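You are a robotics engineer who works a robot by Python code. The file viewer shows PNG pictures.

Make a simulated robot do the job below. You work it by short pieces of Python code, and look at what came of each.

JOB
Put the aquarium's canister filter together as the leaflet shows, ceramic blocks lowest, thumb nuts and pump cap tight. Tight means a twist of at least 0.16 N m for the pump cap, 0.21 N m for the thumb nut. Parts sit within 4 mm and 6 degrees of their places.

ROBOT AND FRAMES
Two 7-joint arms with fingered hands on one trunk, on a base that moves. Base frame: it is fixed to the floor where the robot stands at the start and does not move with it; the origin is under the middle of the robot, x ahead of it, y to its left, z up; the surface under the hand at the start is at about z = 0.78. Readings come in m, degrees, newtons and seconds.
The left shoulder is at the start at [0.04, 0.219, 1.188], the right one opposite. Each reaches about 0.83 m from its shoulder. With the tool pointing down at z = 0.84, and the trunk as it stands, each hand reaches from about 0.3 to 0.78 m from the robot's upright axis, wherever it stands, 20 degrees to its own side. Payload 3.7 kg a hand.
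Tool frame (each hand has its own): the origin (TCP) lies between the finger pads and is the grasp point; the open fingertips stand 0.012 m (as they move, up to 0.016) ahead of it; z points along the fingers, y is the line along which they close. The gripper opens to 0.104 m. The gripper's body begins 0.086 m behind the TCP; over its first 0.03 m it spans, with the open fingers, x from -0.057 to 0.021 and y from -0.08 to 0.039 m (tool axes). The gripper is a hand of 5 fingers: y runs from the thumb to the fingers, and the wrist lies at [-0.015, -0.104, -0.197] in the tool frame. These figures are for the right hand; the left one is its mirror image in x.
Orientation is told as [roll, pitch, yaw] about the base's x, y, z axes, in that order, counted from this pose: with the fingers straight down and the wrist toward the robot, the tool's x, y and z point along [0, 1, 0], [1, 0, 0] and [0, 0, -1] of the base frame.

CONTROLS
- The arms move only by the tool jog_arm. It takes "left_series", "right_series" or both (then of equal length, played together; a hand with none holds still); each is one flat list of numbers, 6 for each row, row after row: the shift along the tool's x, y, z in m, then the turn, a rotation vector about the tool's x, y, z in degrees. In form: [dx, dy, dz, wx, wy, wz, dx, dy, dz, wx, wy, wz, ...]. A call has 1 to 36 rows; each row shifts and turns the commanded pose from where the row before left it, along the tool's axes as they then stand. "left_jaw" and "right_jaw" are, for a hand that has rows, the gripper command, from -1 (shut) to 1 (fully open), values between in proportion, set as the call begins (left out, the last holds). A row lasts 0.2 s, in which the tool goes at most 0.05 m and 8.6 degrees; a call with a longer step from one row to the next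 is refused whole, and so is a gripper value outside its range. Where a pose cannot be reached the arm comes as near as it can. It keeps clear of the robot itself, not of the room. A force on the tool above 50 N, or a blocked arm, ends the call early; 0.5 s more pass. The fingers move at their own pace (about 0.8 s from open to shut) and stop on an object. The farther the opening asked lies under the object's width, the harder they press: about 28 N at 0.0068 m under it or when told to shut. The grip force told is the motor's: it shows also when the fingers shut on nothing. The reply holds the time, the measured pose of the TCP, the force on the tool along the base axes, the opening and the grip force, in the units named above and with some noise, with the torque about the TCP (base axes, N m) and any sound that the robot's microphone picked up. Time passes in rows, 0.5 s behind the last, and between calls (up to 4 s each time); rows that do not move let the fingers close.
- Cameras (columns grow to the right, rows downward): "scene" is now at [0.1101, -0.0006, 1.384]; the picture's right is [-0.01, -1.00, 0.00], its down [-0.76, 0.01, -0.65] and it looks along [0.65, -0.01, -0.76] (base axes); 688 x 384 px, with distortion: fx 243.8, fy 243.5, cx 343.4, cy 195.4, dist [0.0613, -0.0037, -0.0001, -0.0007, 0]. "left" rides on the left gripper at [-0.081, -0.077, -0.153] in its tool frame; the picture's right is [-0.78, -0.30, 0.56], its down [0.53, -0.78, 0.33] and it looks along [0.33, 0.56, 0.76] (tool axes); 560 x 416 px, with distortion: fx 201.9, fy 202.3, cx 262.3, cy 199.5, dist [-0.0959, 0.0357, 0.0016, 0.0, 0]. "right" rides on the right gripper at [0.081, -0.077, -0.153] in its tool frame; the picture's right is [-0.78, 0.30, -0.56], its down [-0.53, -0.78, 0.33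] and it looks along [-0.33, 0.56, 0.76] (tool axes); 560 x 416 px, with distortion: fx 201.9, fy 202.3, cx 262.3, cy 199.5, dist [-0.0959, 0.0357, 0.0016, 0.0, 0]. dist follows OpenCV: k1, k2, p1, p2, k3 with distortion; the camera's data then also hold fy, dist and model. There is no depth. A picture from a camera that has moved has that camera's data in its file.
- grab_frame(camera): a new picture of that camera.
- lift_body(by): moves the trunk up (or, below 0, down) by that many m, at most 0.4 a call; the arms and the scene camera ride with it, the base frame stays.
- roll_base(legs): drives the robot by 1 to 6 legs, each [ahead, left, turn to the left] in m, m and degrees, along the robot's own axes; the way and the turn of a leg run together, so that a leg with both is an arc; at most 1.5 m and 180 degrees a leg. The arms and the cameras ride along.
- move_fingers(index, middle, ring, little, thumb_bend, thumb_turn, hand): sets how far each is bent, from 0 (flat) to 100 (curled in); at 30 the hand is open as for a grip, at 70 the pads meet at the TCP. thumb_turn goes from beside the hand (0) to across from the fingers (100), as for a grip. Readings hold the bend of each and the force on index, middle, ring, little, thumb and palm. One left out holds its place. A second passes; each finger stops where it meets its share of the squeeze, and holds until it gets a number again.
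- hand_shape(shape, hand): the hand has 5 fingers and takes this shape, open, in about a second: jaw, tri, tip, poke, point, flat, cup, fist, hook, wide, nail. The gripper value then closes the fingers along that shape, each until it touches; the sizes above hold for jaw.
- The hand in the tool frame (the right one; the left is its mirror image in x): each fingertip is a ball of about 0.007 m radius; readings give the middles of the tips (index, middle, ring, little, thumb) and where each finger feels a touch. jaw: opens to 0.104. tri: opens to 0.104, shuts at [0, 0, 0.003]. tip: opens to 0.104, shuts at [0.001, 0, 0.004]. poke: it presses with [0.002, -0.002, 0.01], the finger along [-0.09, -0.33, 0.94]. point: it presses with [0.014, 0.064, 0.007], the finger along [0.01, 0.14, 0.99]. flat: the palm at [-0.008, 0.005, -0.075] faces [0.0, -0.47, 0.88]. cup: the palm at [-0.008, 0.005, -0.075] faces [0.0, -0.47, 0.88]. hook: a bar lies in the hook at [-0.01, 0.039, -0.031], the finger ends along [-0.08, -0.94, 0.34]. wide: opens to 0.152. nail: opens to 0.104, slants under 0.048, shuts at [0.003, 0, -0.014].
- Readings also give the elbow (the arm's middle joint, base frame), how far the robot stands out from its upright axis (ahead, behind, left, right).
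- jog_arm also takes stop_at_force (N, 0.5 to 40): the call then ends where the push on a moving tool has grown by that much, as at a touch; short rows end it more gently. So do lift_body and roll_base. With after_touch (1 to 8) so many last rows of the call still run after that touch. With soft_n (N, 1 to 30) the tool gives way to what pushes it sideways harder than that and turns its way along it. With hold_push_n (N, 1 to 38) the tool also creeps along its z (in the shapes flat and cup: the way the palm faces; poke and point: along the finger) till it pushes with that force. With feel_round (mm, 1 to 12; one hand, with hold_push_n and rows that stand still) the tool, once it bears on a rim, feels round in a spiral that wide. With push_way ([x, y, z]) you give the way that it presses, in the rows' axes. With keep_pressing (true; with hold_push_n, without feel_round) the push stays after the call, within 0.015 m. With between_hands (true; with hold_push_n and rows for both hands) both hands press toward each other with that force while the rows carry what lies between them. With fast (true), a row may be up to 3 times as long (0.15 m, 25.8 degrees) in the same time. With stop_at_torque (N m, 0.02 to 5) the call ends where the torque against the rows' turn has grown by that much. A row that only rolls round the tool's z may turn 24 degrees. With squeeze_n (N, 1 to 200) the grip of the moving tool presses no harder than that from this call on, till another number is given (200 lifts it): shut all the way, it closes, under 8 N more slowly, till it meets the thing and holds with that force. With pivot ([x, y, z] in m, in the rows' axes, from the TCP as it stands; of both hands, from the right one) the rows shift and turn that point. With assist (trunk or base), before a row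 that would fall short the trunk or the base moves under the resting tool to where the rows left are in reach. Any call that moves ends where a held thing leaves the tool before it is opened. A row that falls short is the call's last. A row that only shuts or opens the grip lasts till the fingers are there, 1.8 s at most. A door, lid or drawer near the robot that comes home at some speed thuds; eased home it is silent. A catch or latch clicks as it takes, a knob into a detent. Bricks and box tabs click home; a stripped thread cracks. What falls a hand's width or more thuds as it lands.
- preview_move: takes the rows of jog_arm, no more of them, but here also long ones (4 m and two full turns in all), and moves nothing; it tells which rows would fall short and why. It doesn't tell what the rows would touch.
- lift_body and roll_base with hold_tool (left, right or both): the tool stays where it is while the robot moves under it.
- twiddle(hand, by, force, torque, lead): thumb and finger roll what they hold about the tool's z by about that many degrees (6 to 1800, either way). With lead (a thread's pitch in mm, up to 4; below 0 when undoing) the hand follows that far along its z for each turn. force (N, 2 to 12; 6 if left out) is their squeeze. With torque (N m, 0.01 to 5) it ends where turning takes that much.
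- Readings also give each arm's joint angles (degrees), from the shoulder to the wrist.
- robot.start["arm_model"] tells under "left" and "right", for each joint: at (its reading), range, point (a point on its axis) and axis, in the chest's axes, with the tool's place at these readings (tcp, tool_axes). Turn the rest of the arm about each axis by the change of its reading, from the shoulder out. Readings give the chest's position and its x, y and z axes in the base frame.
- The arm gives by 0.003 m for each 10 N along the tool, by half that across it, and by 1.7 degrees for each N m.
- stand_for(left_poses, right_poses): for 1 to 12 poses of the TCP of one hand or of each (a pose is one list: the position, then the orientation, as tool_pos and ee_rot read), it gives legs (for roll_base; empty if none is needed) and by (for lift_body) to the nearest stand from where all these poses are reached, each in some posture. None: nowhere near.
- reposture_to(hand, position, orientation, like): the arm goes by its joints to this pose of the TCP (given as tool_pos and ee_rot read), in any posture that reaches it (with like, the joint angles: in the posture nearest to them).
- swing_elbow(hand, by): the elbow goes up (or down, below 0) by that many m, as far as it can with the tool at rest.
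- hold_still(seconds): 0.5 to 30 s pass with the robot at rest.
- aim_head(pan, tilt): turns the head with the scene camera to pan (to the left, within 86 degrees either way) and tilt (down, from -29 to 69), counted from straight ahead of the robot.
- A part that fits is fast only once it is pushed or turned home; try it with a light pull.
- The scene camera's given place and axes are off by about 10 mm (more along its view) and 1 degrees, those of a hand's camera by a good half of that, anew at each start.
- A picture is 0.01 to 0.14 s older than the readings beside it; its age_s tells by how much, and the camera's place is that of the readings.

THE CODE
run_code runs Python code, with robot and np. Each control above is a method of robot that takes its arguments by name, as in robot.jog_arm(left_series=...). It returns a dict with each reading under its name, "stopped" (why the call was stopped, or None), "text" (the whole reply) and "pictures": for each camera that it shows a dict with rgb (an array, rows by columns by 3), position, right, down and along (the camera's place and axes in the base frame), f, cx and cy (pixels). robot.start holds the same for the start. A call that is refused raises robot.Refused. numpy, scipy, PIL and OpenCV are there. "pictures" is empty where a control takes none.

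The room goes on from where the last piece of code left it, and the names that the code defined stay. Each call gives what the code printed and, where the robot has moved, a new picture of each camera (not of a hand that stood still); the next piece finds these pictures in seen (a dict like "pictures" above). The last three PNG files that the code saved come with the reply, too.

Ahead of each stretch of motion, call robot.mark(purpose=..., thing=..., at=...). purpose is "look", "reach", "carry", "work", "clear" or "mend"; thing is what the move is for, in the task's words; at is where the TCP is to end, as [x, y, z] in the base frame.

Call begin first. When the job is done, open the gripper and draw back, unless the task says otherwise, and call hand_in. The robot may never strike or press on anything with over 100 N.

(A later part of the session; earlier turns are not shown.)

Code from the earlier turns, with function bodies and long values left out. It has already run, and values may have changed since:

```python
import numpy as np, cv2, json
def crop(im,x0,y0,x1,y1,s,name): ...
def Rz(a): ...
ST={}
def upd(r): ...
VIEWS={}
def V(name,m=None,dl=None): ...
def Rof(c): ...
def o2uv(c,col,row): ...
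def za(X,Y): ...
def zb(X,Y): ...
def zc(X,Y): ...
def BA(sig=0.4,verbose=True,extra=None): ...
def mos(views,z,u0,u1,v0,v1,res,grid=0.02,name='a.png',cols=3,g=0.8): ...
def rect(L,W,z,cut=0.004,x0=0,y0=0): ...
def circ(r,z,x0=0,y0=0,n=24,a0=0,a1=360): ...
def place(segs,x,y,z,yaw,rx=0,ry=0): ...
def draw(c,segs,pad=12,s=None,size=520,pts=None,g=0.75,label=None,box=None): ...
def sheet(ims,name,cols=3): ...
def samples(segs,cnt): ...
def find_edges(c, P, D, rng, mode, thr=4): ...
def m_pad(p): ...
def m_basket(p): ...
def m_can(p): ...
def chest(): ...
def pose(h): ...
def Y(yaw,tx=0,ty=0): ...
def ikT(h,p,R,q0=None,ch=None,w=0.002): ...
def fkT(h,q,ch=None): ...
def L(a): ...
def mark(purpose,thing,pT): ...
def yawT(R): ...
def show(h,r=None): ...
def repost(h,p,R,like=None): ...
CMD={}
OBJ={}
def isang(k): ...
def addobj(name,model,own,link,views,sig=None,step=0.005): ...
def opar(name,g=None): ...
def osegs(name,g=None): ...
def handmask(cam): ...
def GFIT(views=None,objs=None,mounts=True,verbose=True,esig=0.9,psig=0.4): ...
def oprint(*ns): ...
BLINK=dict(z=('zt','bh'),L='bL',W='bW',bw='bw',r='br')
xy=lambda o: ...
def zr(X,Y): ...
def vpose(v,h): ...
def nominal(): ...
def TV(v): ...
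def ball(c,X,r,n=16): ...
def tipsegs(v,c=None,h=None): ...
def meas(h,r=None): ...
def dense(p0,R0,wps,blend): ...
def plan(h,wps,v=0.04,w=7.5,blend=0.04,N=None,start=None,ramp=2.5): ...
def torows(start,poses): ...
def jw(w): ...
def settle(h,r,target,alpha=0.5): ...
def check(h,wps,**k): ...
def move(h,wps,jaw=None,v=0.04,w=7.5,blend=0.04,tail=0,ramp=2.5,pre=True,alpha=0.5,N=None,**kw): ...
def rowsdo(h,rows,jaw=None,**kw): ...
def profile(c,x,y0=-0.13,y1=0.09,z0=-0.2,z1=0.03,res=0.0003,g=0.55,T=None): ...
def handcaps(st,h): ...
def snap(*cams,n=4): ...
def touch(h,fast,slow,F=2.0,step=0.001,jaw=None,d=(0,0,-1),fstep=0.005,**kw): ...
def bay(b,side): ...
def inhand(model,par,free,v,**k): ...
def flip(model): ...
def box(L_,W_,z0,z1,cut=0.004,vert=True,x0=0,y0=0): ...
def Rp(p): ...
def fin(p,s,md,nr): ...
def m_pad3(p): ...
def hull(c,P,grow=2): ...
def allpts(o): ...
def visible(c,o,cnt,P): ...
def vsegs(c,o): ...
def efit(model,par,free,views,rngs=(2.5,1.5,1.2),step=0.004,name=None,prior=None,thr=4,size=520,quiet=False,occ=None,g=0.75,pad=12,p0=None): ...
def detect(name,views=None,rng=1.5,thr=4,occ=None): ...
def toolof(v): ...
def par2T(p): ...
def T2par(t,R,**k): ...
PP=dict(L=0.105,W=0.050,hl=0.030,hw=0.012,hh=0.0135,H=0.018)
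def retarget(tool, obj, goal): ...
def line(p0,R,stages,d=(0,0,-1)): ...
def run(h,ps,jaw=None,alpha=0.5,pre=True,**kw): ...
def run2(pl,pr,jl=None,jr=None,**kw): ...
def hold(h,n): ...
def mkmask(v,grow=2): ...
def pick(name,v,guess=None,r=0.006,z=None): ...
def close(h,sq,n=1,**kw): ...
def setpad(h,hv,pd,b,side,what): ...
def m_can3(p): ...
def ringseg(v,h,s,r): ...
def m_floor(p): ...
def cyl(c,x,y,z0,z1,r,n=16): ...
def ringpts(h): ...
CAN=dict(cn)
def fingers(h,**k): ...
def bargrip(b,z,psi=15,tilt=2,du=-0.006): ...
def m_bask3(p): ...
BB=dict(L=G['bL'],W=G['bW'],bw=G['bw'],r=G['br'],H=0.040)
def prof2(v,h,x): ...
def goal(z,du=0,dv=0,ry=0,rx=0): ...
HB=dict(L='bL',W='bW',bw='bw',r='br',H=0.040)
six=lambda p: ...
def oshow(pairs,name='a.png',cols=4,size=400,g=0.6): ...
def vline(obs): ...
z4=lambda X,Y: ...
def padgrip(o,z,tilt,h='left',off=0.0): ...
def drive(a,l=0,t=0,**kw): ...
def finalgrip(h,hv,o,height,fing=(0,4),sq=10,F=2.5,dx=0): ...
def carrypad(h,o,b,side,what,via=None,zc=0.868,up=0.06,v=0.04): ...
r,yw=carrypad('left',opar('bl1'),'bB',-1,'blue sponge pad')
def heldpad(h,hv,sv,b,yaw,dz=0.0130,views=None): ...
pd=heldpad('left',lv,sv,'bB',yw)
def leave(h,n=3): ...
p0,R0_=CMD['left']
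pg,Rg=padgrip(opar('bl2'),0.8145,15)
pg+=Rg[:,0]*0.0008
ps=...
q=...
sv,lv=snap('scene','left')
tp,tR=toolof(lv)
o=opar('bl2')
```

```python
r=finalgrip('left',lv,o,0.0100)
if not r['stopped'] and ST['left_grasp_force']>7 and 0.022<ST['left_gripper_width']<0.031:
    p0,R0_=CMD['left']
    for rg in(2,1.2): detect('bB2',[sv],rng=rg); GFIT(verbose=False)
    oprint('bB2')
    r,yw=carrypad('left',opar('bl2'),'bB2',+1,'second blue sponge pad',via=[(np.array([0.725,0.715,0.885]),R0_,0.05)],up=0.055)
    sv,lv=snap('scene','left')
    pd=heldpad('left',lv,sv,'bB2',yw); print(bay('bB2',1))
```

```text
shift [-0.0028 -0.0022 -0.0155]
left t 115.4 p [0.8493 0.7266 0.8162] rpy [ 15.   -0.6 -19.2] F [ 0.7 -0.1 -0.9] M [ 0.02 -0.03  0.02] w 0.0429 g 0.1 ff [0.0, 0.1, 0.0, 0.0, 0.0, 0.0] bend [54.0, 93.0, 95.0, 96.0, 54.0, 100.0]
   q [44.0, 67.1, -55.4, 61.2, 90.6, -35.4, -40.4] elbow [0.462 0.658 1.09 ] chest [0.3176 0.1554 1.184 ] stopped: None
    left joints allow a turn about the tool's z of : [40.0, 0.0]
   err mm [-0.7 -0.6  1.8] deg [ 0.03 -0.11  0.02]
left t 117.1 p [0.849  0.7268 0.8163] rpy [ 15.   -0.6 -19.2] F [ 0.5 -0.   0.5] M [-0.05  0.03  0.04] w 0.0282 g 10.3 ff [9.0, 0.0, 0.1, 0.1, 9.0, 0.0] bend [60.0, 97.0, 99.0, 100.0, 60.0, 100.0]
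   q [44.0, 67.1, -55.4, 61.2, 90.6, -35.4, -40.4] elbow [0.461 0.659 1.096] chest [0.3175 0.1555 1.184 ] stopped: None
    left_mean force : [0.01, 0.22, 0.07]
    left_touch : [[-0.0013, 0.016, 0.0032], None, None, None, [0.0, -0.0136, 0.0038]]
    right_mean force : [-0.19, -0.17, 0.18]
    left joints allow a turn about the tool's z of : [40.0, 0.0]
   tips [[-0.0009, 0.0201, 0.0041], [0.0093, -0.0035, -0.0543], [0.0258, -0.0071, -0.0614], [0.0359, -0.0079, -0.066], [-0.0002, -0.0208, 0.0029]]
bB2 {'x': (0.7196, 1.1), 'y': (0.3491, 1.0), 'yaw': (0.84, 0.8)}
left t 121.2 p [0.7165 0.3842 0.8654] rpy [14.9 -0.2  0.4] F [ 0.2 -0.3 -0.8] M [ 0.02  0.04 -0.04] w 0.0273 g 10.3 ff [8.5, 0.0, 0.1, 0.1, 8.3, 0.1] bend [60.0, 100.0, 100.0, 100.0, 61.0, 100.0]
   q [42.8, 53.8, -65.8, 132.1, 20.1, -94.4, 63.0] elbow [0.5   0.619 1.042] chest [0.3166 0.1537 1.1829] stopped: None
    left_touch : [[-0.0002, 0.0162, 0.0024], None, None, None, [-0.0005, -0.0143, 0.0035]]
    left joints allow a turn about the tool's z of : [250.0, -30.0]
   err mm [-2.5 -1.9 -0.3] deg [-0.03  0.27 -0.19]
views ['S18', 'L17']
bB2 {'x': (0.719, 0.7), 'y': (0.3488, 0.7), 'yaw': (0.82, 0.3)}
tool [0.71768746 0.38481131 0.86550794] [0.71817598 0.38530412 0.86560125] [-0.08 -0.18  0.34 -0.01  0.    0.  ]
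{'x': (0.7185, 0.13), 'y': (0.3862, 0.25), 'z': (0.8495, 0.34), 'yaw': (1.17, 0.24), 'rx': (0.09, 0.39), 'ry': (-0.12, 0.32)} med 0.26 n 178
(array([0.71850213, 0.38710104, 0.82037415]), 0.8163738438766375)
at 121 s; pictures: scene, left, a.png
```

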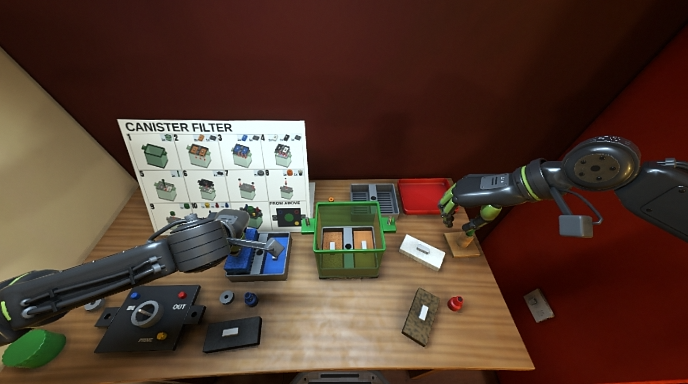

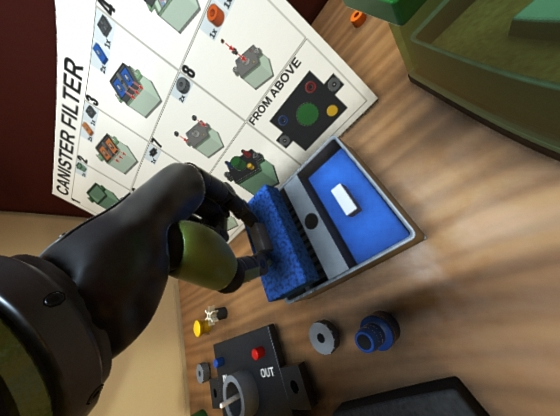

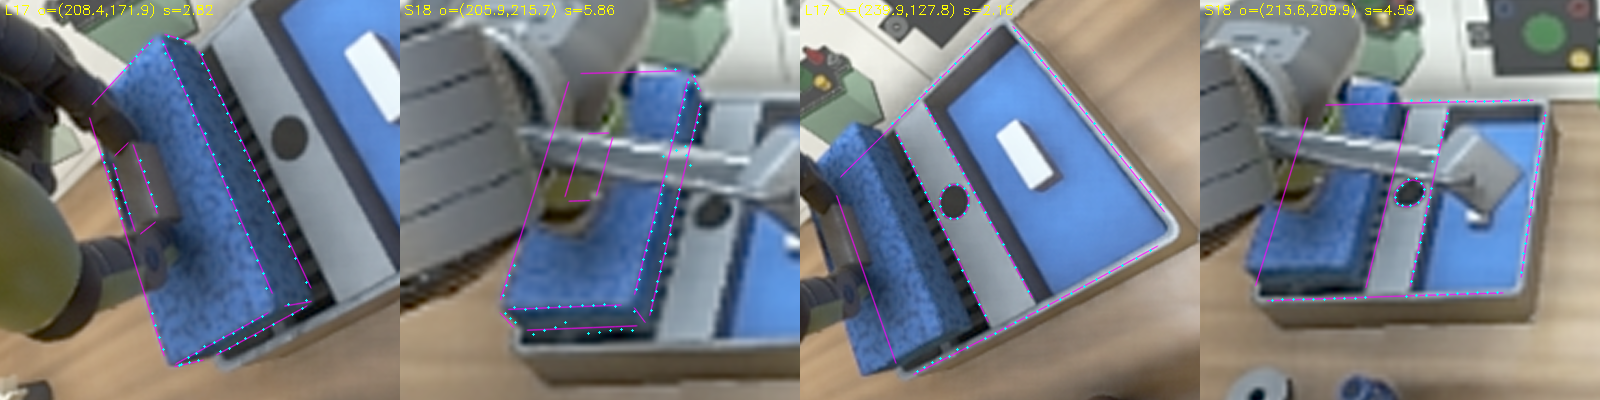

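```python
r=setpad('left',lv,pd,'bB2',1,'second blue sponge pad')
assert r['stopped'] and CMD['left'][0][2]<0.8235
p0,R0_=CMD['left']
pg,Rg=bargrip('bB2',0.8195,psi=0,tilt=0,du=-0.002)
ps=leave('left')
ps+=plan('left',[(p0+[0,0,0.05],R0_,0.02),(pg+[0,0,0.055],Rg)],start=ps[-1],v=0.03)
mark('reach','basket with the blue pads',pg)
r=run('left',ps,jaw=0.042)
r=upd(robot.hand_shape(shape='tri',hand='left')); show('left',r); print(ST['left_fingertips'])
r=move('left',[(pg+[0,0,0.022],Rg)],jaw=0.028,v=0.012,tail=1,squeeze_n=18); print(ST['left_fingertips'])
sv,lv=snap('scene','left')
addobj('bB3',m_basket,xy(opar('bB2')),BLINK,[])
for rg in(2.5,1.2): detect('bB3',[lv],rng=rg); detect('can',[sv],rng=rg); GFIT(verbose=False)
oprint('bB2','bB3'); oshow([('bB3',lv),('bB3',sv)],size=700)
tp,tR=toolof(lv); o=opar('bB3')
print('tips in basket frame',np.round(((np.array(ST['left_fingertips'])@tR.T+tp)-[o['x'],o['y'],o['z']])@Rz(o['yaw']),4))
```

```text
[0.71768986 0.38574553 0.86106176] [14.8 -0.2  0.2]
left t 125.3 p [0.7196 0.3867 0.8192] rpy [14.9 -0.1 -0. ] F [0.5 0.7 0.8] M [-0.03  0.01  0.  ] w 0.0273 g 10.2 ff [8.4, 0.1, 0.1, 0.0, 8.6, 0.0] bend [60.0, 100.0, 100.0, 100.0, 61.0, 100.0]
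   q [37.9, 53.1, -68.6, 127.1, 13.6, -87.9, 64.1] elbow [0.489 0.618 1.026] chest [0.3165 0.1537 1.1829] stopped: stopped in row 17 (left hand): the force on the tool changed by as much as was asked; the commanded pose now lies on the row's line, as far along as the tool got
    left_touch : [[-0.0002, 0.0158, 0.0026], None, None, None, [-0.0008, -0.0137, 0.0035]]
    left joints allow a turn about the tool's z of : [250.0, -30.0]
    stopped in row 17 (left hand) : the force on the tool changed by as much as was asked; the commanded pose now lies on the row's line, as far along as the tool got
   err mm [0.7 0.6 2.4] deg [ 0.03  0.   -0.2 ]
pad top at 0.8033659853906723
left t 130.6 p [0.7171 0.3497 0.8736] rpy [  0.1   0.  -89.2] F [ 0.3  0.6 -0.3] M [ 0.01 -0.02 -0.03] w 0.0436 g 0.1 ff [0.0, 0.0, 0.0, 0.0, 0.1, 0.0] bend [54.0, 93.0, 95.0, 96.0, 54.0, 100.0]
   q [54.4, 60.3, -65.7, 106.9, 100.6, -63.3, -53.4] elbow [0.503 0.638 1.09 ] chest [0.3181 0.155  1.1818] stopped: None
    left joints allow a turn about the tool's z of : [150.0, -180.0]
   err mm [ 0.1  0.1 -0.2] deg [ 0.02 -0.1  -0.  ]
left t 131.5 p [0.717  0.3498 0.8734] rpy [  0.    0.  -89.1] F [-0.2  0.9  0.3] M [0.03 0.   0.  ] w 0.1014 g 0.1 ff [0.0, 0.0, 0.0, 0.1, 0.0, 0.0] bend [32.0, 33.0, 95.0, 96.0, 33.0, 97.0]
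   q [54.4, 60.3, -65.7, 106.9, 100.5, -63.3, -53.3] elbow [0.503 0.638 1.09 ] chest [0.3181 0.155  1.1818] stopped: None
[[-0.0077, 0.0549, 0.0047], [0.0093, 0.0554, 0.0038], [0.0254, -0.007, -0.0547], [0.036, -0.0082, -0.0612], [-0.0001, -0.0593, 0.0019]]
left t 133.2 p [0.7164 0.3496 0.8406] rpy [  0.1   0.  -89.1] F [-0.3  0.4  0.2] M [-0.01  0.02 -0.02] w 0.0275 g 0.0 ff [0.0, 0.1, 0.0, 0.1, 0.0, 0.0] bend [59.0, 60.0, 95.0, 96.0, 59.0, 100.0]
   q [51.1, 58.9, -66.8, 104.2, 98.8, -60.4, -56.2] elbow [0.501 0.637 1.077] chest [0.3181 0.155  1.1818] stopped: None
    left joints allow a turn about the tool's z of : [150.0, -130.0]
   err mm [-0.6  0.5  0.1] deg [ 0.13 -0.07  0.04]
[[-0.0085, 0.0215, 0.0037], [0.0085, 0.0212, 0.004], [0.0254, -0.007, -0.0547], [0.0375, -0.0093, -0.0622], [0.0004, -0.0217, 0.003]]
views ['S19', 'L18']
bB2 {'x': (0.719, 0.7), 'y': (0.3488, 0.7), 'yaw': (0.82, 0.3)}
bB3 {'x': (0.719, 0.9), 'y': (0.3494, 1.0), 'yaw': (0.92, 0.4)}
tips in basket frame [[-0.0112 -0.0216  0.0178]
 [ 0.0058 -0.0213  0.0175]
 [ 0.0227  0.0066  0.0764]
 [ 0.0348  0.0088  0.0839]
 [-0.0022  0.0216  0.0187]]
at 133 s; pictures: scene, left, a.png
```

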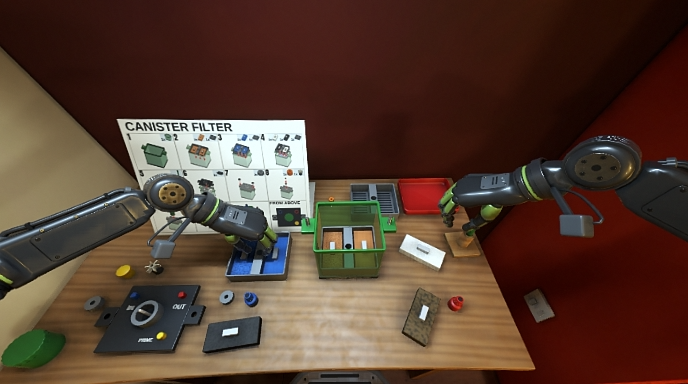

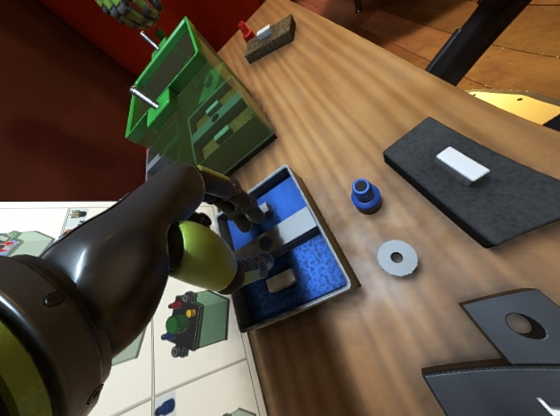

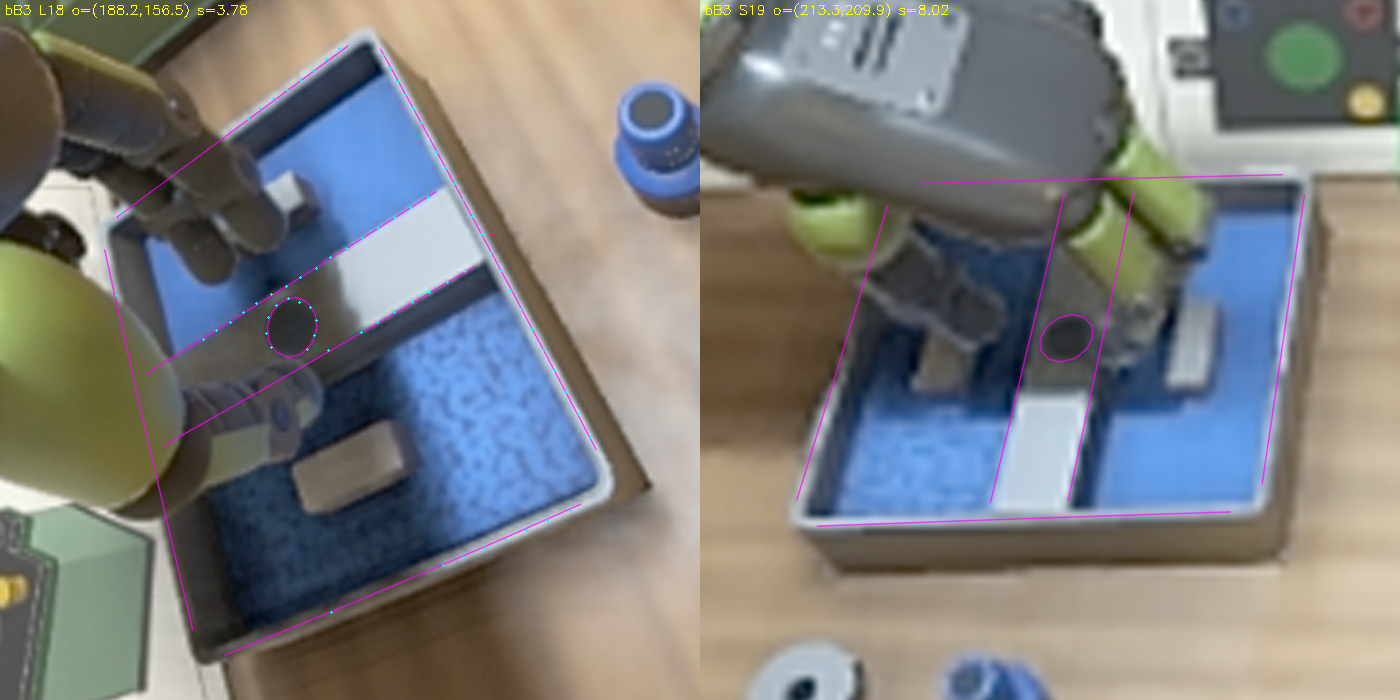

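```python
def gripbar(h,hv,o,sq=18,depth=0.0040):
    tp,tR=toolof(hv); Rb=Rz(o['yaw']); c=np.array([o['x'],o['y'],o['z']])
    T=((np.array(ST[h+'_fingertips'])@tR.T+tp)-c)@Rb; sgn=np.sign(T[4,1])
    d=Rb@np.array([-T[4,0]-0.001,-(T[:2,1].mean()+T[4,1])/2+sgn*0.001,-T[4,2]-depth]); print('shift',d.round(4))
    CMD[h]=(tp,tR); p1=tp+d+[0,0,0.007]
    ps=plan(h,[(tp+[d[0],d[1],d[2]*0.25],tR,0.002),(p1,tR)],v=0.005,ramp=0)+line(p1,tR,[(0.007,0.0018)])
    r=run(h,ps,stop_at_force=2.5); tp,tR=CMD[h]
    T=((np.array(ST[h+'_fingertips'])@tR.T+tp)-c)@Rb; print(T[[0,1,4]].round(4))
    if T[4,2]<-0.0022: r=close(h,sq); return True
    return False
ok=gripbar('left',lv,o)
if ok:
    lv=snap('left'); bd=efit(m_bask3,dict(BB,x=o['x'],y=o['y'],z=o['z'],yaw=o['yaw'],rx=0,ry=0),['x','y','z','yaw','rx','ry'],[lv],prior=dict(z=1,rx=2,ry=2),rngs=(4,3,2,1.2),name='a.png',g=0.55)
```

```text
shift [ 0.0012  0.001  -0.0227]
left t 135.7 p [0.7178 0.35   0.8199] rpy [  0.1   0.  -89.1] F [-0.5  0.2  0.3] M [-0.02  0.    0.01] w 0.0283 g 0.0 ff [0.1, 0.3, 0.0, 0.0, 0.1, 0.1] bend [59.0, 59.0, 95.0, 96.0, 59.0, 100.0]
   q [49.0, 57.7, -67.3, 102.0, 98.0, -58.8, -58.4] elbow [0.502 0.631 1.07 ] chest [0.3181 0.155  1.1818] stopped: stopped in row 8 (left hand): the force on the tool changed by as much as was asked; the commanded pose now lies on the row's line, as far along as the tool got
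    left_touch : [None, [0.0078, 0.0355, 0.0026], None, None, None]
    left joints allow a turn about the tool's z of : [150.0, -180.0]
    stopped in row 8 (left hand) : the force on the tool changed by as much as was asked; the commanded pose now lies on the row's line, as far along as the tool got
   err mm [ 0.6 -0.1  0.9] deg [-0.21 -0.02  0.12]
[[-0.0093 -0.0208 -0.0039]
 [ 0.0073 -0.0201 -0.0043]
 [-0.0004  0.0224 -0.0032]]
left t 137.0 p [0.7179 0.3499 0.8205] rpy [  0.    0.  -89.1] F [-0.6  0.1 -0.7] M [-0.04  0.04  0.03] w 0.0168 g 17.8 ff [8.3, 7.9, 0.0, 0.0, 16.3, 0.0] bend [64.0, 64.0, 98.0, 100.0, 63.0, 100.0]
   q [49.0, 57.9, -67.3, 101.9, 98.1, -58.8, -58.5] elbow [0.498 0.633 1.07 ] chest [0.3181 0.155  1.1818] stopped: None
    left_mean force : [-0.01, -0.18, 0.34]
    left_touch : [[-0.0077, 0.01, 0.0037], [0.0076, 0.0104, 0.0034], None, None, [0.0005, -0.0118, 0.0032]]
    right_mean force : [-0.26, 0.0, -0.06]
    left joints allow a turn about the tool's z of : [150.0, -180.0]
   tips [[-0.0077, 0.0151, 0.0045], [0.0076, 0.0142, 0.0041], [0.0254, -0.0071, -0.0599], [0.0355, -0.0076, -0.0667], [0.0003, -0.0168, 0.0022]]
views ['L19']
{'x': (0.719, 0.1), 'y': (0.3521, 0.13), 'z': (0.8214, 0.27), 'yaw': (0.8, 0.12), 'rx': (0.22, 0.28), 'ry': (-1.02, 0.18)} med 0.12 n 108
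at 137 s; pictures: scene, left, a.png
```

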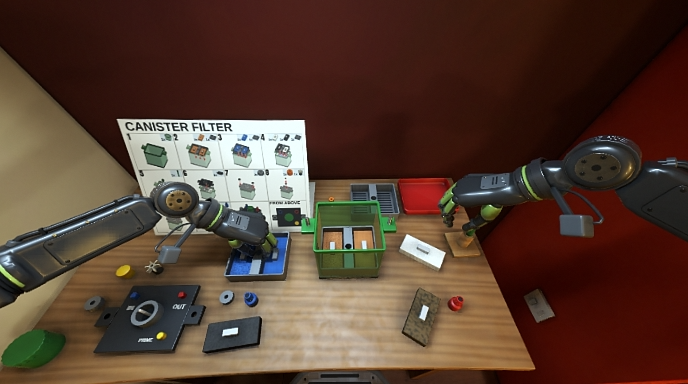

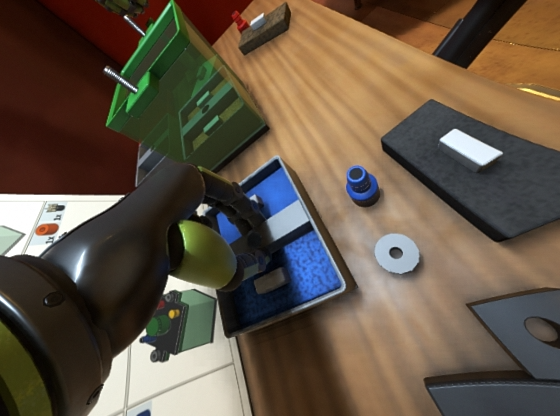

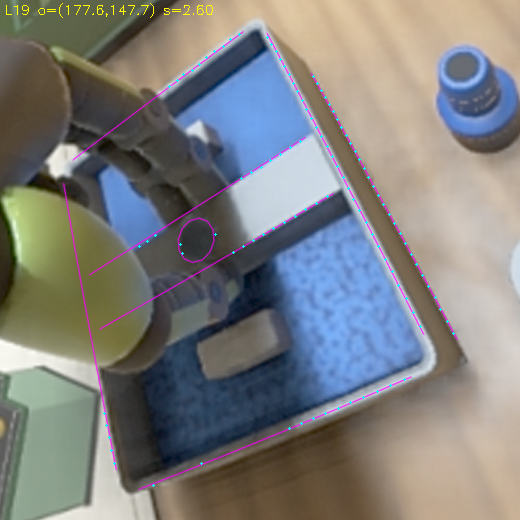

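```python
def overcan(h,hv,bd,what,zfinal,name,via_top=1.015,dvia=(0,0)):
    global CAN
    CMD[h]=toolof(hv); tool0=CMD[h]; held=par2T(bd)
    w1=retarget(tool0,held,(np.array([bd['x']+dvia[0],bd['y']+dvia[1],via_top]),Rz(bd['yaw'])))
    w2=retarget(tool0,held,goal(via_top)); w3=retarget(tool0,held,goal(0.988))
    mark('carry',what,retarget(tool0,held,goal(zfinal))[0])
    r=move(h,[(w1[0],w1[1],0.04),(w2[0],w2[1],0.02),w3],v=0.03,ramp=3.5)
    vs=snap('scene','left','right'); hv2=vs[1] if h=='left' else vs[2]
    return tool0,held,vs,hv2
def fitheld(name,h,hv2,vs,tool0,held):
    b2=efit(m_bask3,T2par(*retarget(held,tool0,toolof(hv2)),**BB),['x','y','z','yaw','rx','ry'],vs,rngs=(4,3,2),size=520,g=0.55)
    addobj(name,m_bask3,six(b2),HB,vs)
    for rg in(2,1.5,1.2):
        detect(name,rng=rg); detect('can',vs,rng=rg,occ=[allpts(osegs(name))]); GFIT(verbose=False)
    oprint('can',name); print([VIEWS[v]['dl'].round(2) for v in vs]); CAN.update(opar('can'))
    oshow([(n,v) for n in(name,'can') for v in vs],cols=len(vs),size=480)
tool0,held,vs,hv=overcan('left',lv,bd,'basket with the blue pads',0.872,'hB')
fitheld('hB','left',hv,vs,tool0,held)
```

```text
left t 141.6 p [0.726  0.129  0.9875] rpy [ -1.   -0.3 -89.1] F [-0.3 -0.2 -2.3] M [-0.03  0.01  0.  ] w 0.0165 g 18.3 ff [8.2, 8.0, 0.0, 0.0, 16.2, 0.0] bend [64.0, 64.0, 100.0, 100.0, 63.0, 100.0]
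   q [73.9, 27.0, -69.9, 103.9, 89.9, -69.6, -16.4] elbow [0.637 0.501 1.111] chest [0.3188 0.1539 1.185 ] stopped: None
    left_touch : [[-0.008, 0.0096, 0.0042], [0.0079, 0.0105, 0.003], None, None, [0.0001, -0.012, 0.0031]]
    left joints allow a turn about the tool's z of : [150.0, -180.0]
   err mm [1.4 0.1 0.3] deg [-0.27  0.01 -0.04]
views ['S20', 'L20', 'R12']
{'x': (0.7288, 0.07), 'y': (0.1299, 0.09), 'z': (0.9878, 0.11), 'yaw': (0.62, 0.1), 'rx': (0.56, 0.12), 'ry': (-0.19, 0.12)} med 0.28 n 383
can {'x': (0.7269, 0.4), 'y': (0.1295, 0.4), 'yaw': (0.94, 0.1)}
hB {'x': (0.7283, 0.5), 'y': (0.13, 0.5), 'z': (0.9875, 0.9), 'yaw': (0.52, 0.3), 'rx': (0.52, 0.4), 'ry': (-0.12, 0.4)}
[array([-0.12, -0.05,  0.03, -0.01,  0.01, -0.  ]), array([ 0.39,  0.07, -0.4 ,  0.  , -0.02, -0.  ]), array([-0.42,  0.08, -0.06, -0.  ,  0.02,  0.01])]
at 142 s; pictures: scene, left, a.png
```

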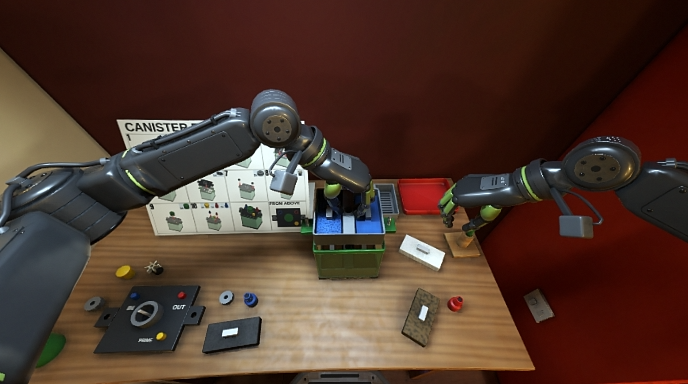

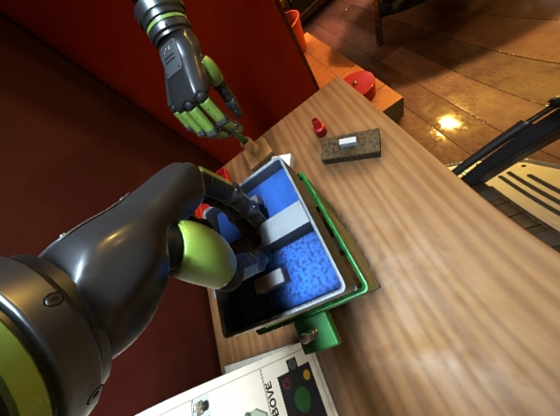

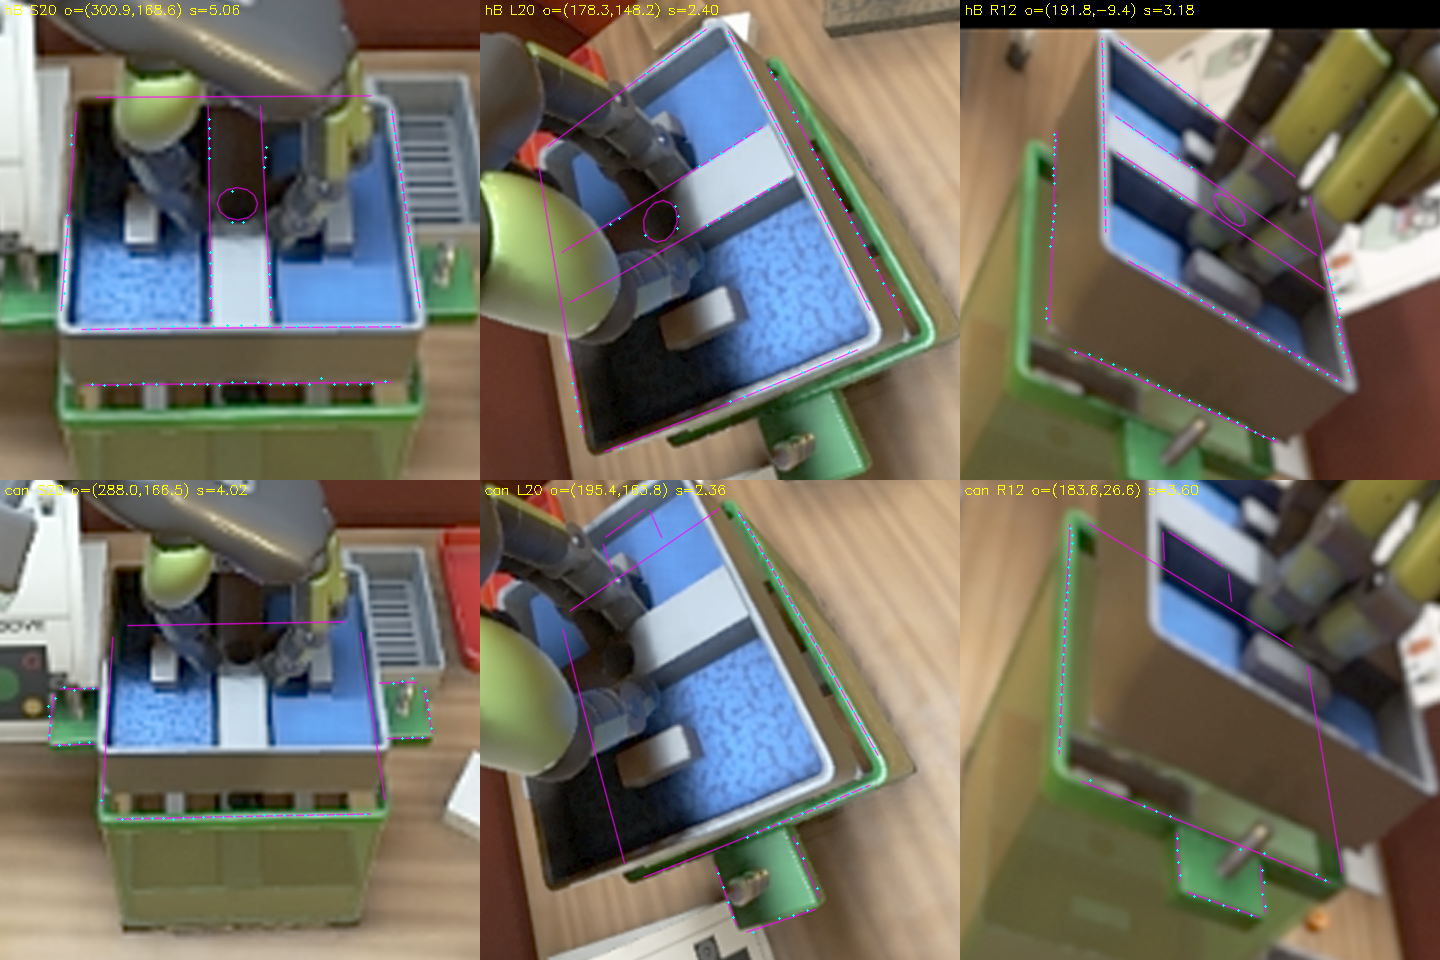

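```python
def lowerbasket(h,hv,name,zfin,du=0,dv=0):
    CMD[h]=toolof(hv); held=par2T(opar(name)); tool_h=CMD[h]
    pt,Rt=retarget(tool_h,held,goal(0.982,du,dv)); print(pt,yawT(Rt))
    ps=plan(h,[(pt,Rt)],w=1.5,v=0.004,ramp=0)+line(pt,Rt,[(0.005,0.0025),(0.009,0.0018),(0.968-zfin-0.005,0.005),(0.009,0.0013)])
    r=run(h,ps,stop_at_force=3.0); t,R=retarget(held,tool_h,CMD[h]); print('basket top',t.round(4)); return r,t
r,t=lowerbasket('left',hv,'hB',0.873)
sv,lv,rv=snap('scene','left','right')
crop(VIEWS[sv]['rgb'],280,150,420,290,6,'a.png')
```

```text
[0.72537792 0.12793479 0.98076965] [ -1.2  -0.9 -88.6]
left t 144.4 p [0.7251 0.1283 0.9656] rpy [ -1.3  -0.7 -88.5] F [ 0.5  0.1 -2.3] M [-0.02 -0.03  0.03] w 0.0164 g 17.9 ff [8.3, 7.9, 0.0, 0.0, 16.2, 0.1] bend [64.0, 64.0, 100.0, 100.0, 63.0, 100.0]
   q [71.3, 27.4, -70.8, 104.2, 87.7, -67.6, -16.8] elbow [0.635 0.503 1.099] chest [0.3187 0.1539 1.1849] stopped: stopped in row 11 (left hand): the force on the tool changed by as much as was asked; the commanded pose now lies on the row's line, as far along as the tool got
    left_touch : [[-0.0081, 0.0097, 0.0037], [0.0075, 0.0107, 0.0039], None, None, [-0.0006, -0.0115, 0.0028]]
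    left joints allow a turn about the tool's z of : [160.0, -190.0]
    stopped in row 11 (left hand) : the force on the tool changed by as much as was asked; the commanded pose now lies on the row's line, as far along as the tool got
   err mm [-0.4 -0.  98. ] deg [0.17 0.12 0.09]
basket top [0.7265 0.1295 0.967 ]
views ['S21', 'L21', 'R13']
at 144 s; pictures: scene, left, a.png
```

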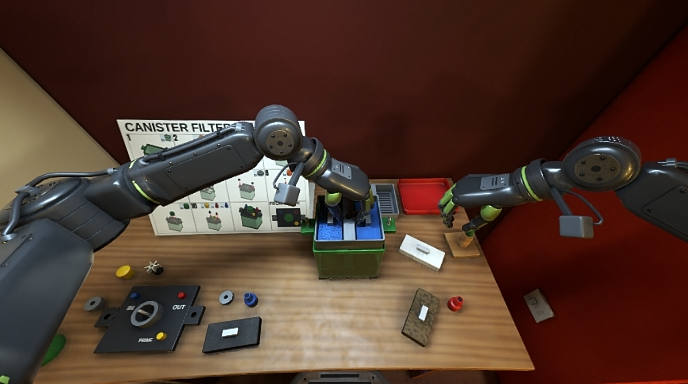

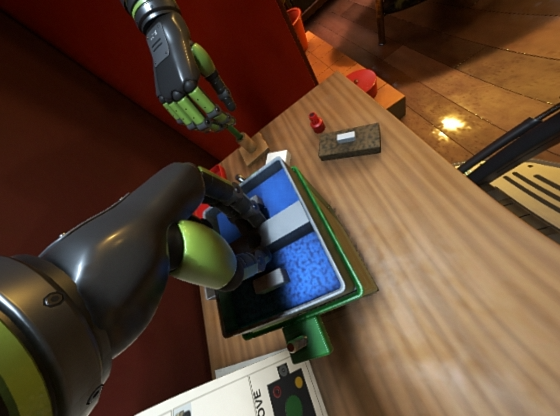

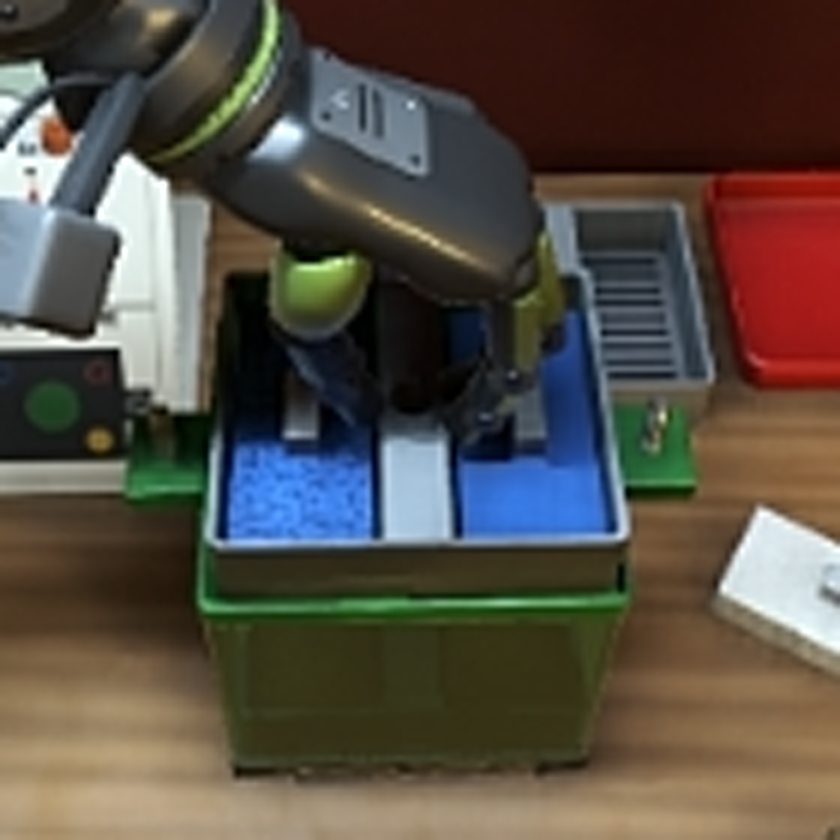

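```python
tool_h=toolof('L20'); held=par2T(opar('hB'))
b2=efit(m_bask3,T2par(*retarget(held,tool_h,toolof(lv)),**dict(BB,H=0.04)),['x','y','z','yaw','rx','ry'],[sv,lv,rv],rngs=(2,1.5,1.2),size=500,g=0.55); ims=efit.ims
c2=efit(m_can3,CAN,['x','y','yaw'],[sv,lv,rv],rngs=(2,1.5,1.2),occ=[allpts(m_bask3(dict(b2,H=0.03)))],size=500,g=0.55); sheet(ims+efit.ims,'a.png')
```

```text
{'x': (0.727, 0.08), 'y': (0.1289, 0.09), 'z': (0.9668, 0.12), 'yaw': (1.05, 0.1), 'rx': (0.54, 0.14), 'ry': (-0.7, 0.13)} med 0.24 n 361
{'x': (0.727, 0.08), 'y': (0.1295, 0.1), 'yaw': (0.98, 0.09)} med 0.2 n 178
at 144 s; pictures: a.png
```

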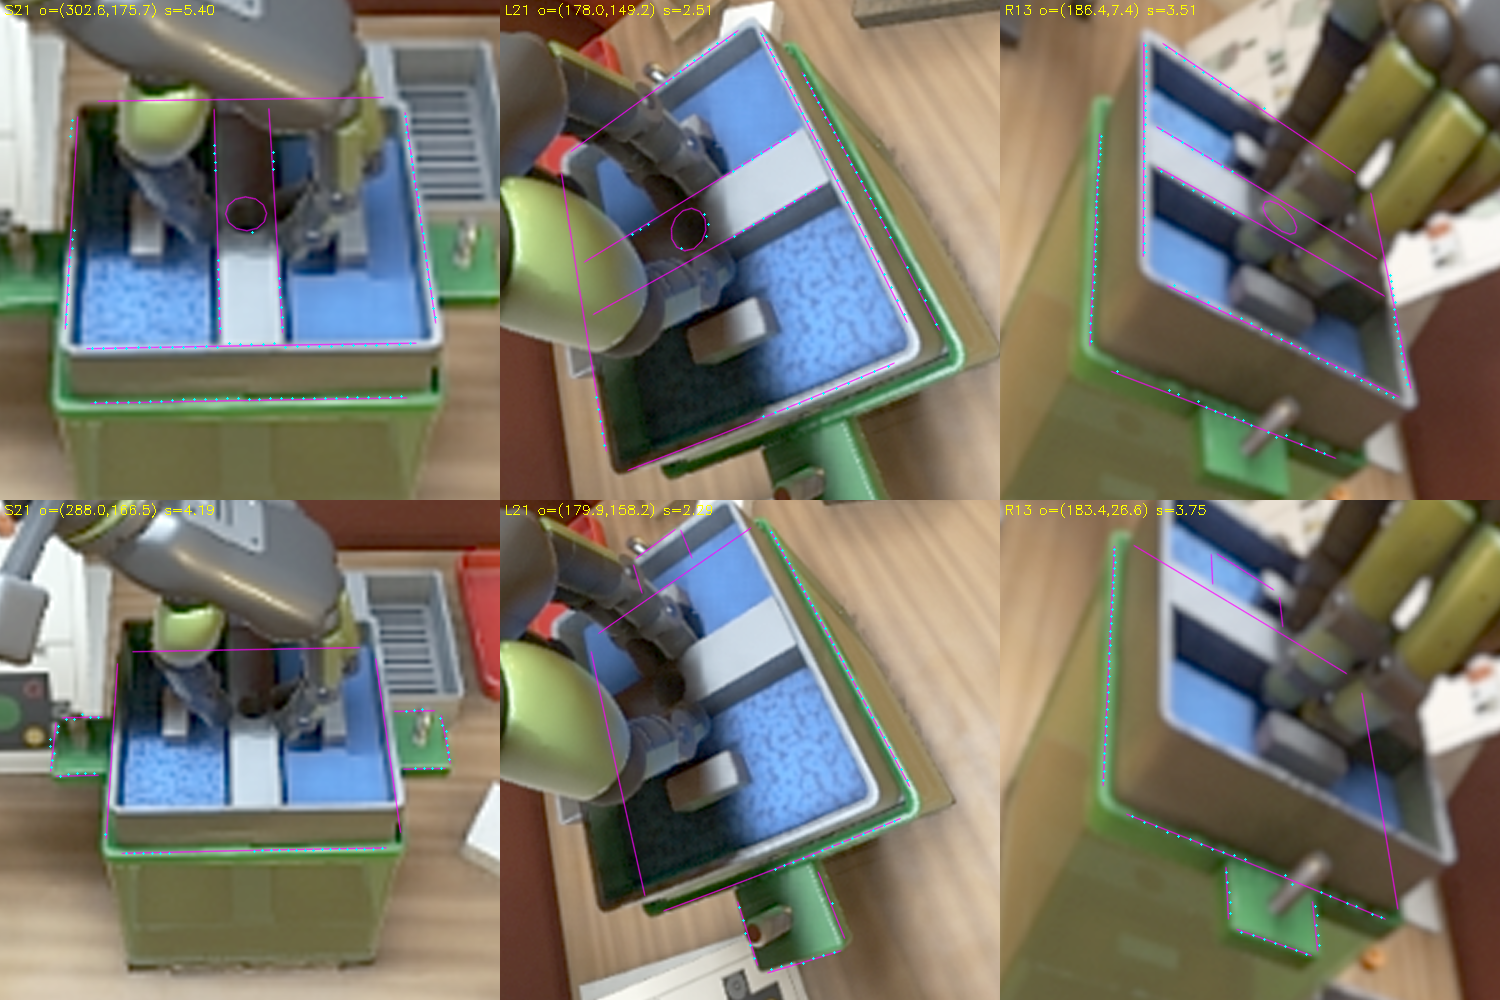

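```python
pt,Rt=CMD['left']
ps=line(pt,Rt,[(0.004,0.002),(0.006,0.003),(0.078,0.0045),(0.011,0.0013)])
r=run('left',ps,stop_at_force=3.5); t,R=retarget(held,tool_h,CMD['left']); print('basket top',t.round(4))
```

```text
left t 150.6 p [0.7244 0.1296 0.8737] rpy [ -1.2  -0.7 -88.5] F [-0.   0.1  0.2] M [-0.   -0.02 -0.01] w 0.017 g 18.0 ff [8.7, 8.2, 0.0, 0.0, 17.0, 0.0] bend [64.0, 64.0, 100.0, 100.0, 62.0, 100.0]
   q [61.8, 27.4, -75.0, 100.3, 80.8, -60.4, -23.1] elbow [0.611 0.501 1.053] chest [0.3185 0.1539 1.185 ] stopped: stopped in row 29 (left hand): the force on the tool changed by as much as was asked; the commanded pose now lies on the row's line, as far along as the tool got
    left_touch : [[-0.0092, 0.0109, 0.004], [0.0091, 0.0104, 0.0038], None, None, [0.0003, -0.0116, 0.0029]]
    left joints allow a turn about the tool's z of : [160.0, -170.0]
    stopped in row 29 (left hand) : the force on the tool changed by as much as was asked; the commanded pose now lies on the row's line, as far along as the tool got
   err mm [-0.   1.   7.4] deg [ 0.04 -0.06 -0.02]
basket top [0.7265 0.1305 0.8753]
at 151 s; pictures: scene, left
```

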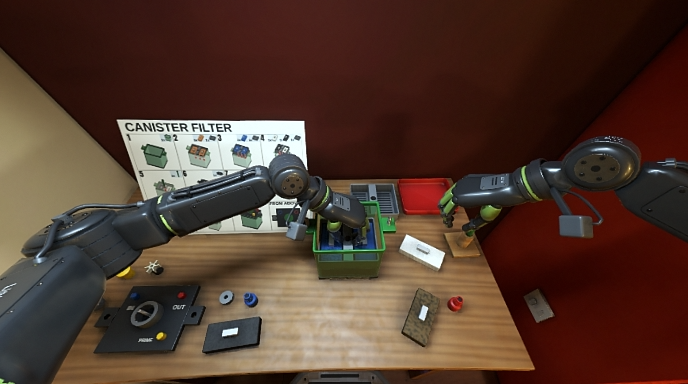

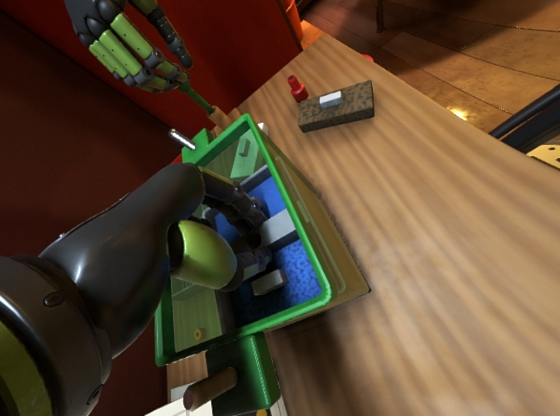

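```python
p0,R0_=CMD['left']
pg,Rg=padgrip(opar('black'),0.8145,0)
ps=leave('left')
ps+=plan('left',[(p0+[0,0,0.135],R0_,0.03),(pg+[0.02,-0.02,0.14],Rg,0.08),(pg+[0,0,0.07],Rg)],start=ps[-1])
mark('reach','black carbon pad',pg)
r=run('left',ps,jaw=0.027)
r=move('left',[(pg+[0,0,0.018],Rg)],jaw=0.044,v=0.016,squeeze_n=12)
sv,lv=snap('scene','left')
for rg in(2,1.2): detect('black',[lv],rng=rg); detect('can',[sv],rng=rg); detect('bC',[sv],rng=rg,occ=[place([np.array([[a,b,0] for a in(-.064,.064) for b in(-.074,.074)])],CAN['x'],CAN['y'],CAN['z'],1)[0]]); GFIT(verbose=False)
tp,tR=toolof(lv); o=opar('black'); oprint('black','bC')
print('tips in pad frame',np.round(((np.array(ST['left_fingertips'])@tR.T+tp)-[o['x'],o['y'],o['z']])@Rz(o['yaw']),4))
oshow([('black',lv),('bC',sv),('can',sv)],size=520)
```

```text
left t 155.5 p [0.547  0.3712 0.8833] rpy [  0.   -0.1 -83.5] F [-0.8  0.7 -0.2] M [-0.    0.01  0.01] w 0.0272 g 0.0 ff [0.0, 0.0, 0.0, 0.0, 0.0, 0.0] bend [59.0, 60.0, 95.0, 96.0, 59.0, 100.0]
   q [41.7, 90.3, -69.5, 141.1, 93.6, -42.3, -43.6] elbow [0.375 0.69  1.177] chest [0.3169 0.1549 1.1828] stopped: None
    left joints allow a turn about the tool's z of : [180.0, -10.0]
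   err mm [-1.6  1.3 -0.3] deg [-0.13 -0.01 -0.03]
left t 157.7 p [0.5498 0.3691 0.8317] rpy [  0.    0.  -83.5] F [-0.9  0.3  0.1] M [ 0.   -0.01  0.02] w 0.0436 g 0.1 ff [0.0, 0.0, 0.0, 0.0, 0.0, 0.0] bend [53.0, 53.0, 95.0, 96.0, 53.0, 100.0]
   q [36.1, 84.9, -73.8, 135.5, 85.6, -37.2, -44.5] elbow [0.389 0.688 1.149] chest [0.3171 0.1548 1.1828] stopped: None
    left joints allow a turn about the tool's z of : [210.0, -20.0]
   err mm [ 0.2 -1.3 -0.9] deg [-0.03  0.03  0.01]
views ['S22', 'L22']
black {'x': (0.5491, 0.4), 'y': (0.3705, 0.4), 'yaw': (-83.39, 0.3)}
bC {'x': (0.8922, 0.8), 'y': (0.0504, 0.6), 'yaw': (0.22, 0.5)}
tips in pad frame [[ 0.031  -0.0091  0.0271]
 [ 0.0299  0.0078  0.0275]
 [-0.0046  0.0252  0.0856]
 [-0.007   0.0361  0.0929]
 [-0.0278 -0.0001  0.027 ]]
at 158 s; pictures: scene, left, a.png
```

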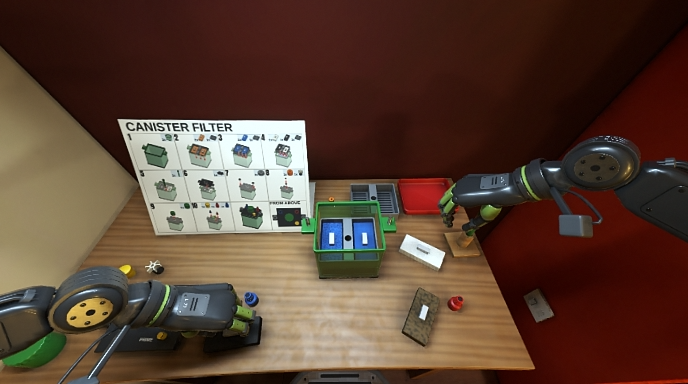

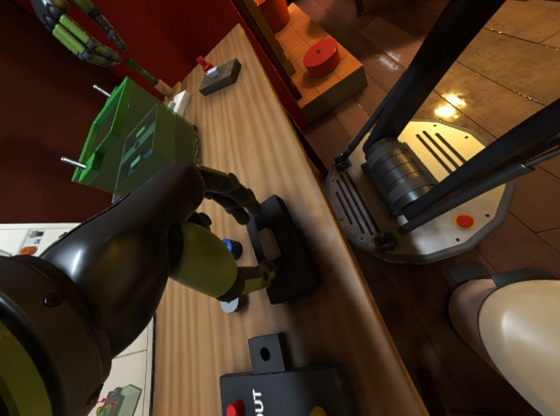

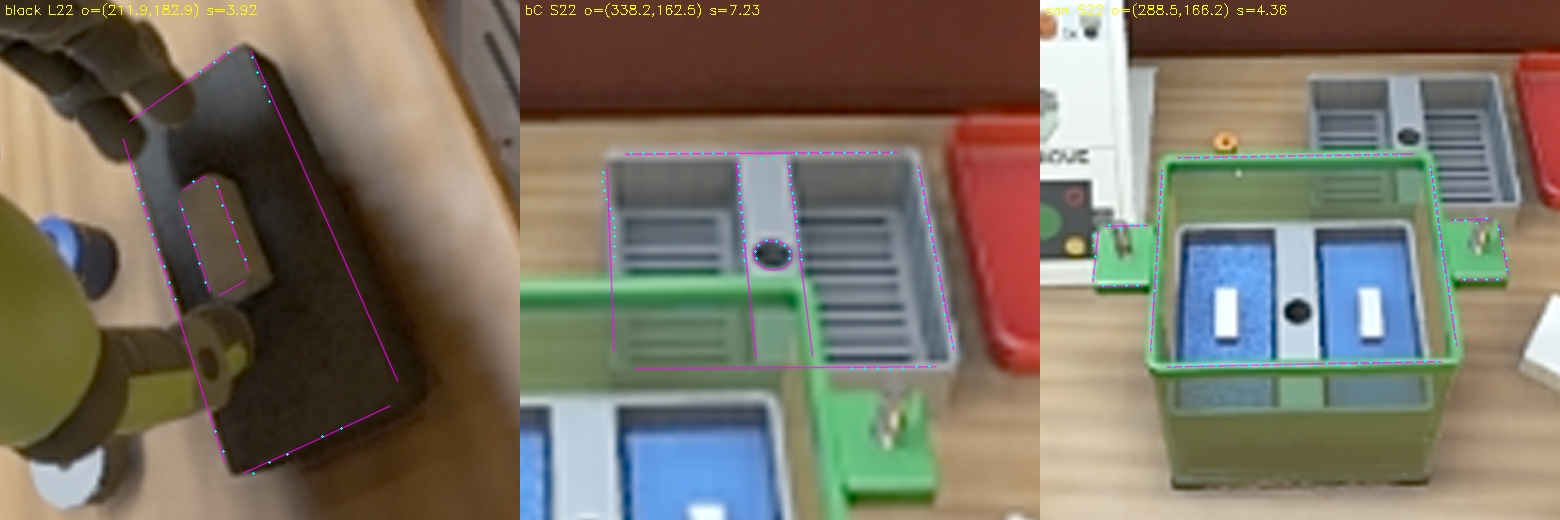

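```python
r=finalgrip('left',lv,o,0.0097,fing=(0,1,4,4),sq=9)
```

```text
shift [ 0.0002  0.0014 -0.0174]
left t 159.2 p [0.5515 0.3707 0.8141] rpy [ -0.1  -0.1 -83.5] F [-0.4 -0.1  0.3] M [-0.03  0.01 -0.03] w 0.0436 g 0.1 ff [0.0, 0.1, 0.0, 0.0, 0.2, 0.1] bend [53.0, 53.0, 95.0, 96.0, 53.0, 100.0]
   q [34.4, 83.3, -75.0, 133.2, 84.1, -35.6, -45.6] elbow [0.391 0.689 1.142] chest [0.3171 0.1548 1.1828] stopped: None
    left joints allow a turn about the tool's z of : [210.0, -10.0]
   err mm [1.  0.4 0. ] deg [-0.03  0.02 -0.  ]
left t 160.5 p [0.5511 0.3708 0.8143] rpy [  0.    0.  -83.5] F [ 0.6  0.1 -0.5] M [ 0.01 -0.02 -0.03] w 0.0262 g 6.8 ff [2.8, 2.5, 0.0, 0.0, 5.5, 0.0] bend [62.0, 62.0, 96.0, 97.0, 57.0, 100.0]
   q [34.4, 83.4, -75.0, 133.3, 84.0, -35.5, -45.5] elbow [0.391 0.689 1.142] chest [0.317  0.1549 1.1828] stopped: None
    left_mean force : [0.16, -0.05, 0.01]
    left_touch : [[-0.0044, 0.0127, 0.0044], [0.0071, 0.0136, 0.0039], None, None, [0.0002, -0.017, 0.0027]]
    right_mean force : [0.01, 0.1, 0.1]
    left joints allow a turn about the tool's z of : [210.0, -10.0]
   tips [[-0.009, 0.0173, 0.004], [0.0085, 0.0173, 0.0037], [0.025, -0.0076, -0.0571], [0.0358, -0.0086, -0.0632], [-0.0002, -0.023, 0.0035]]
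at 161 s; pictures: scene, left
```

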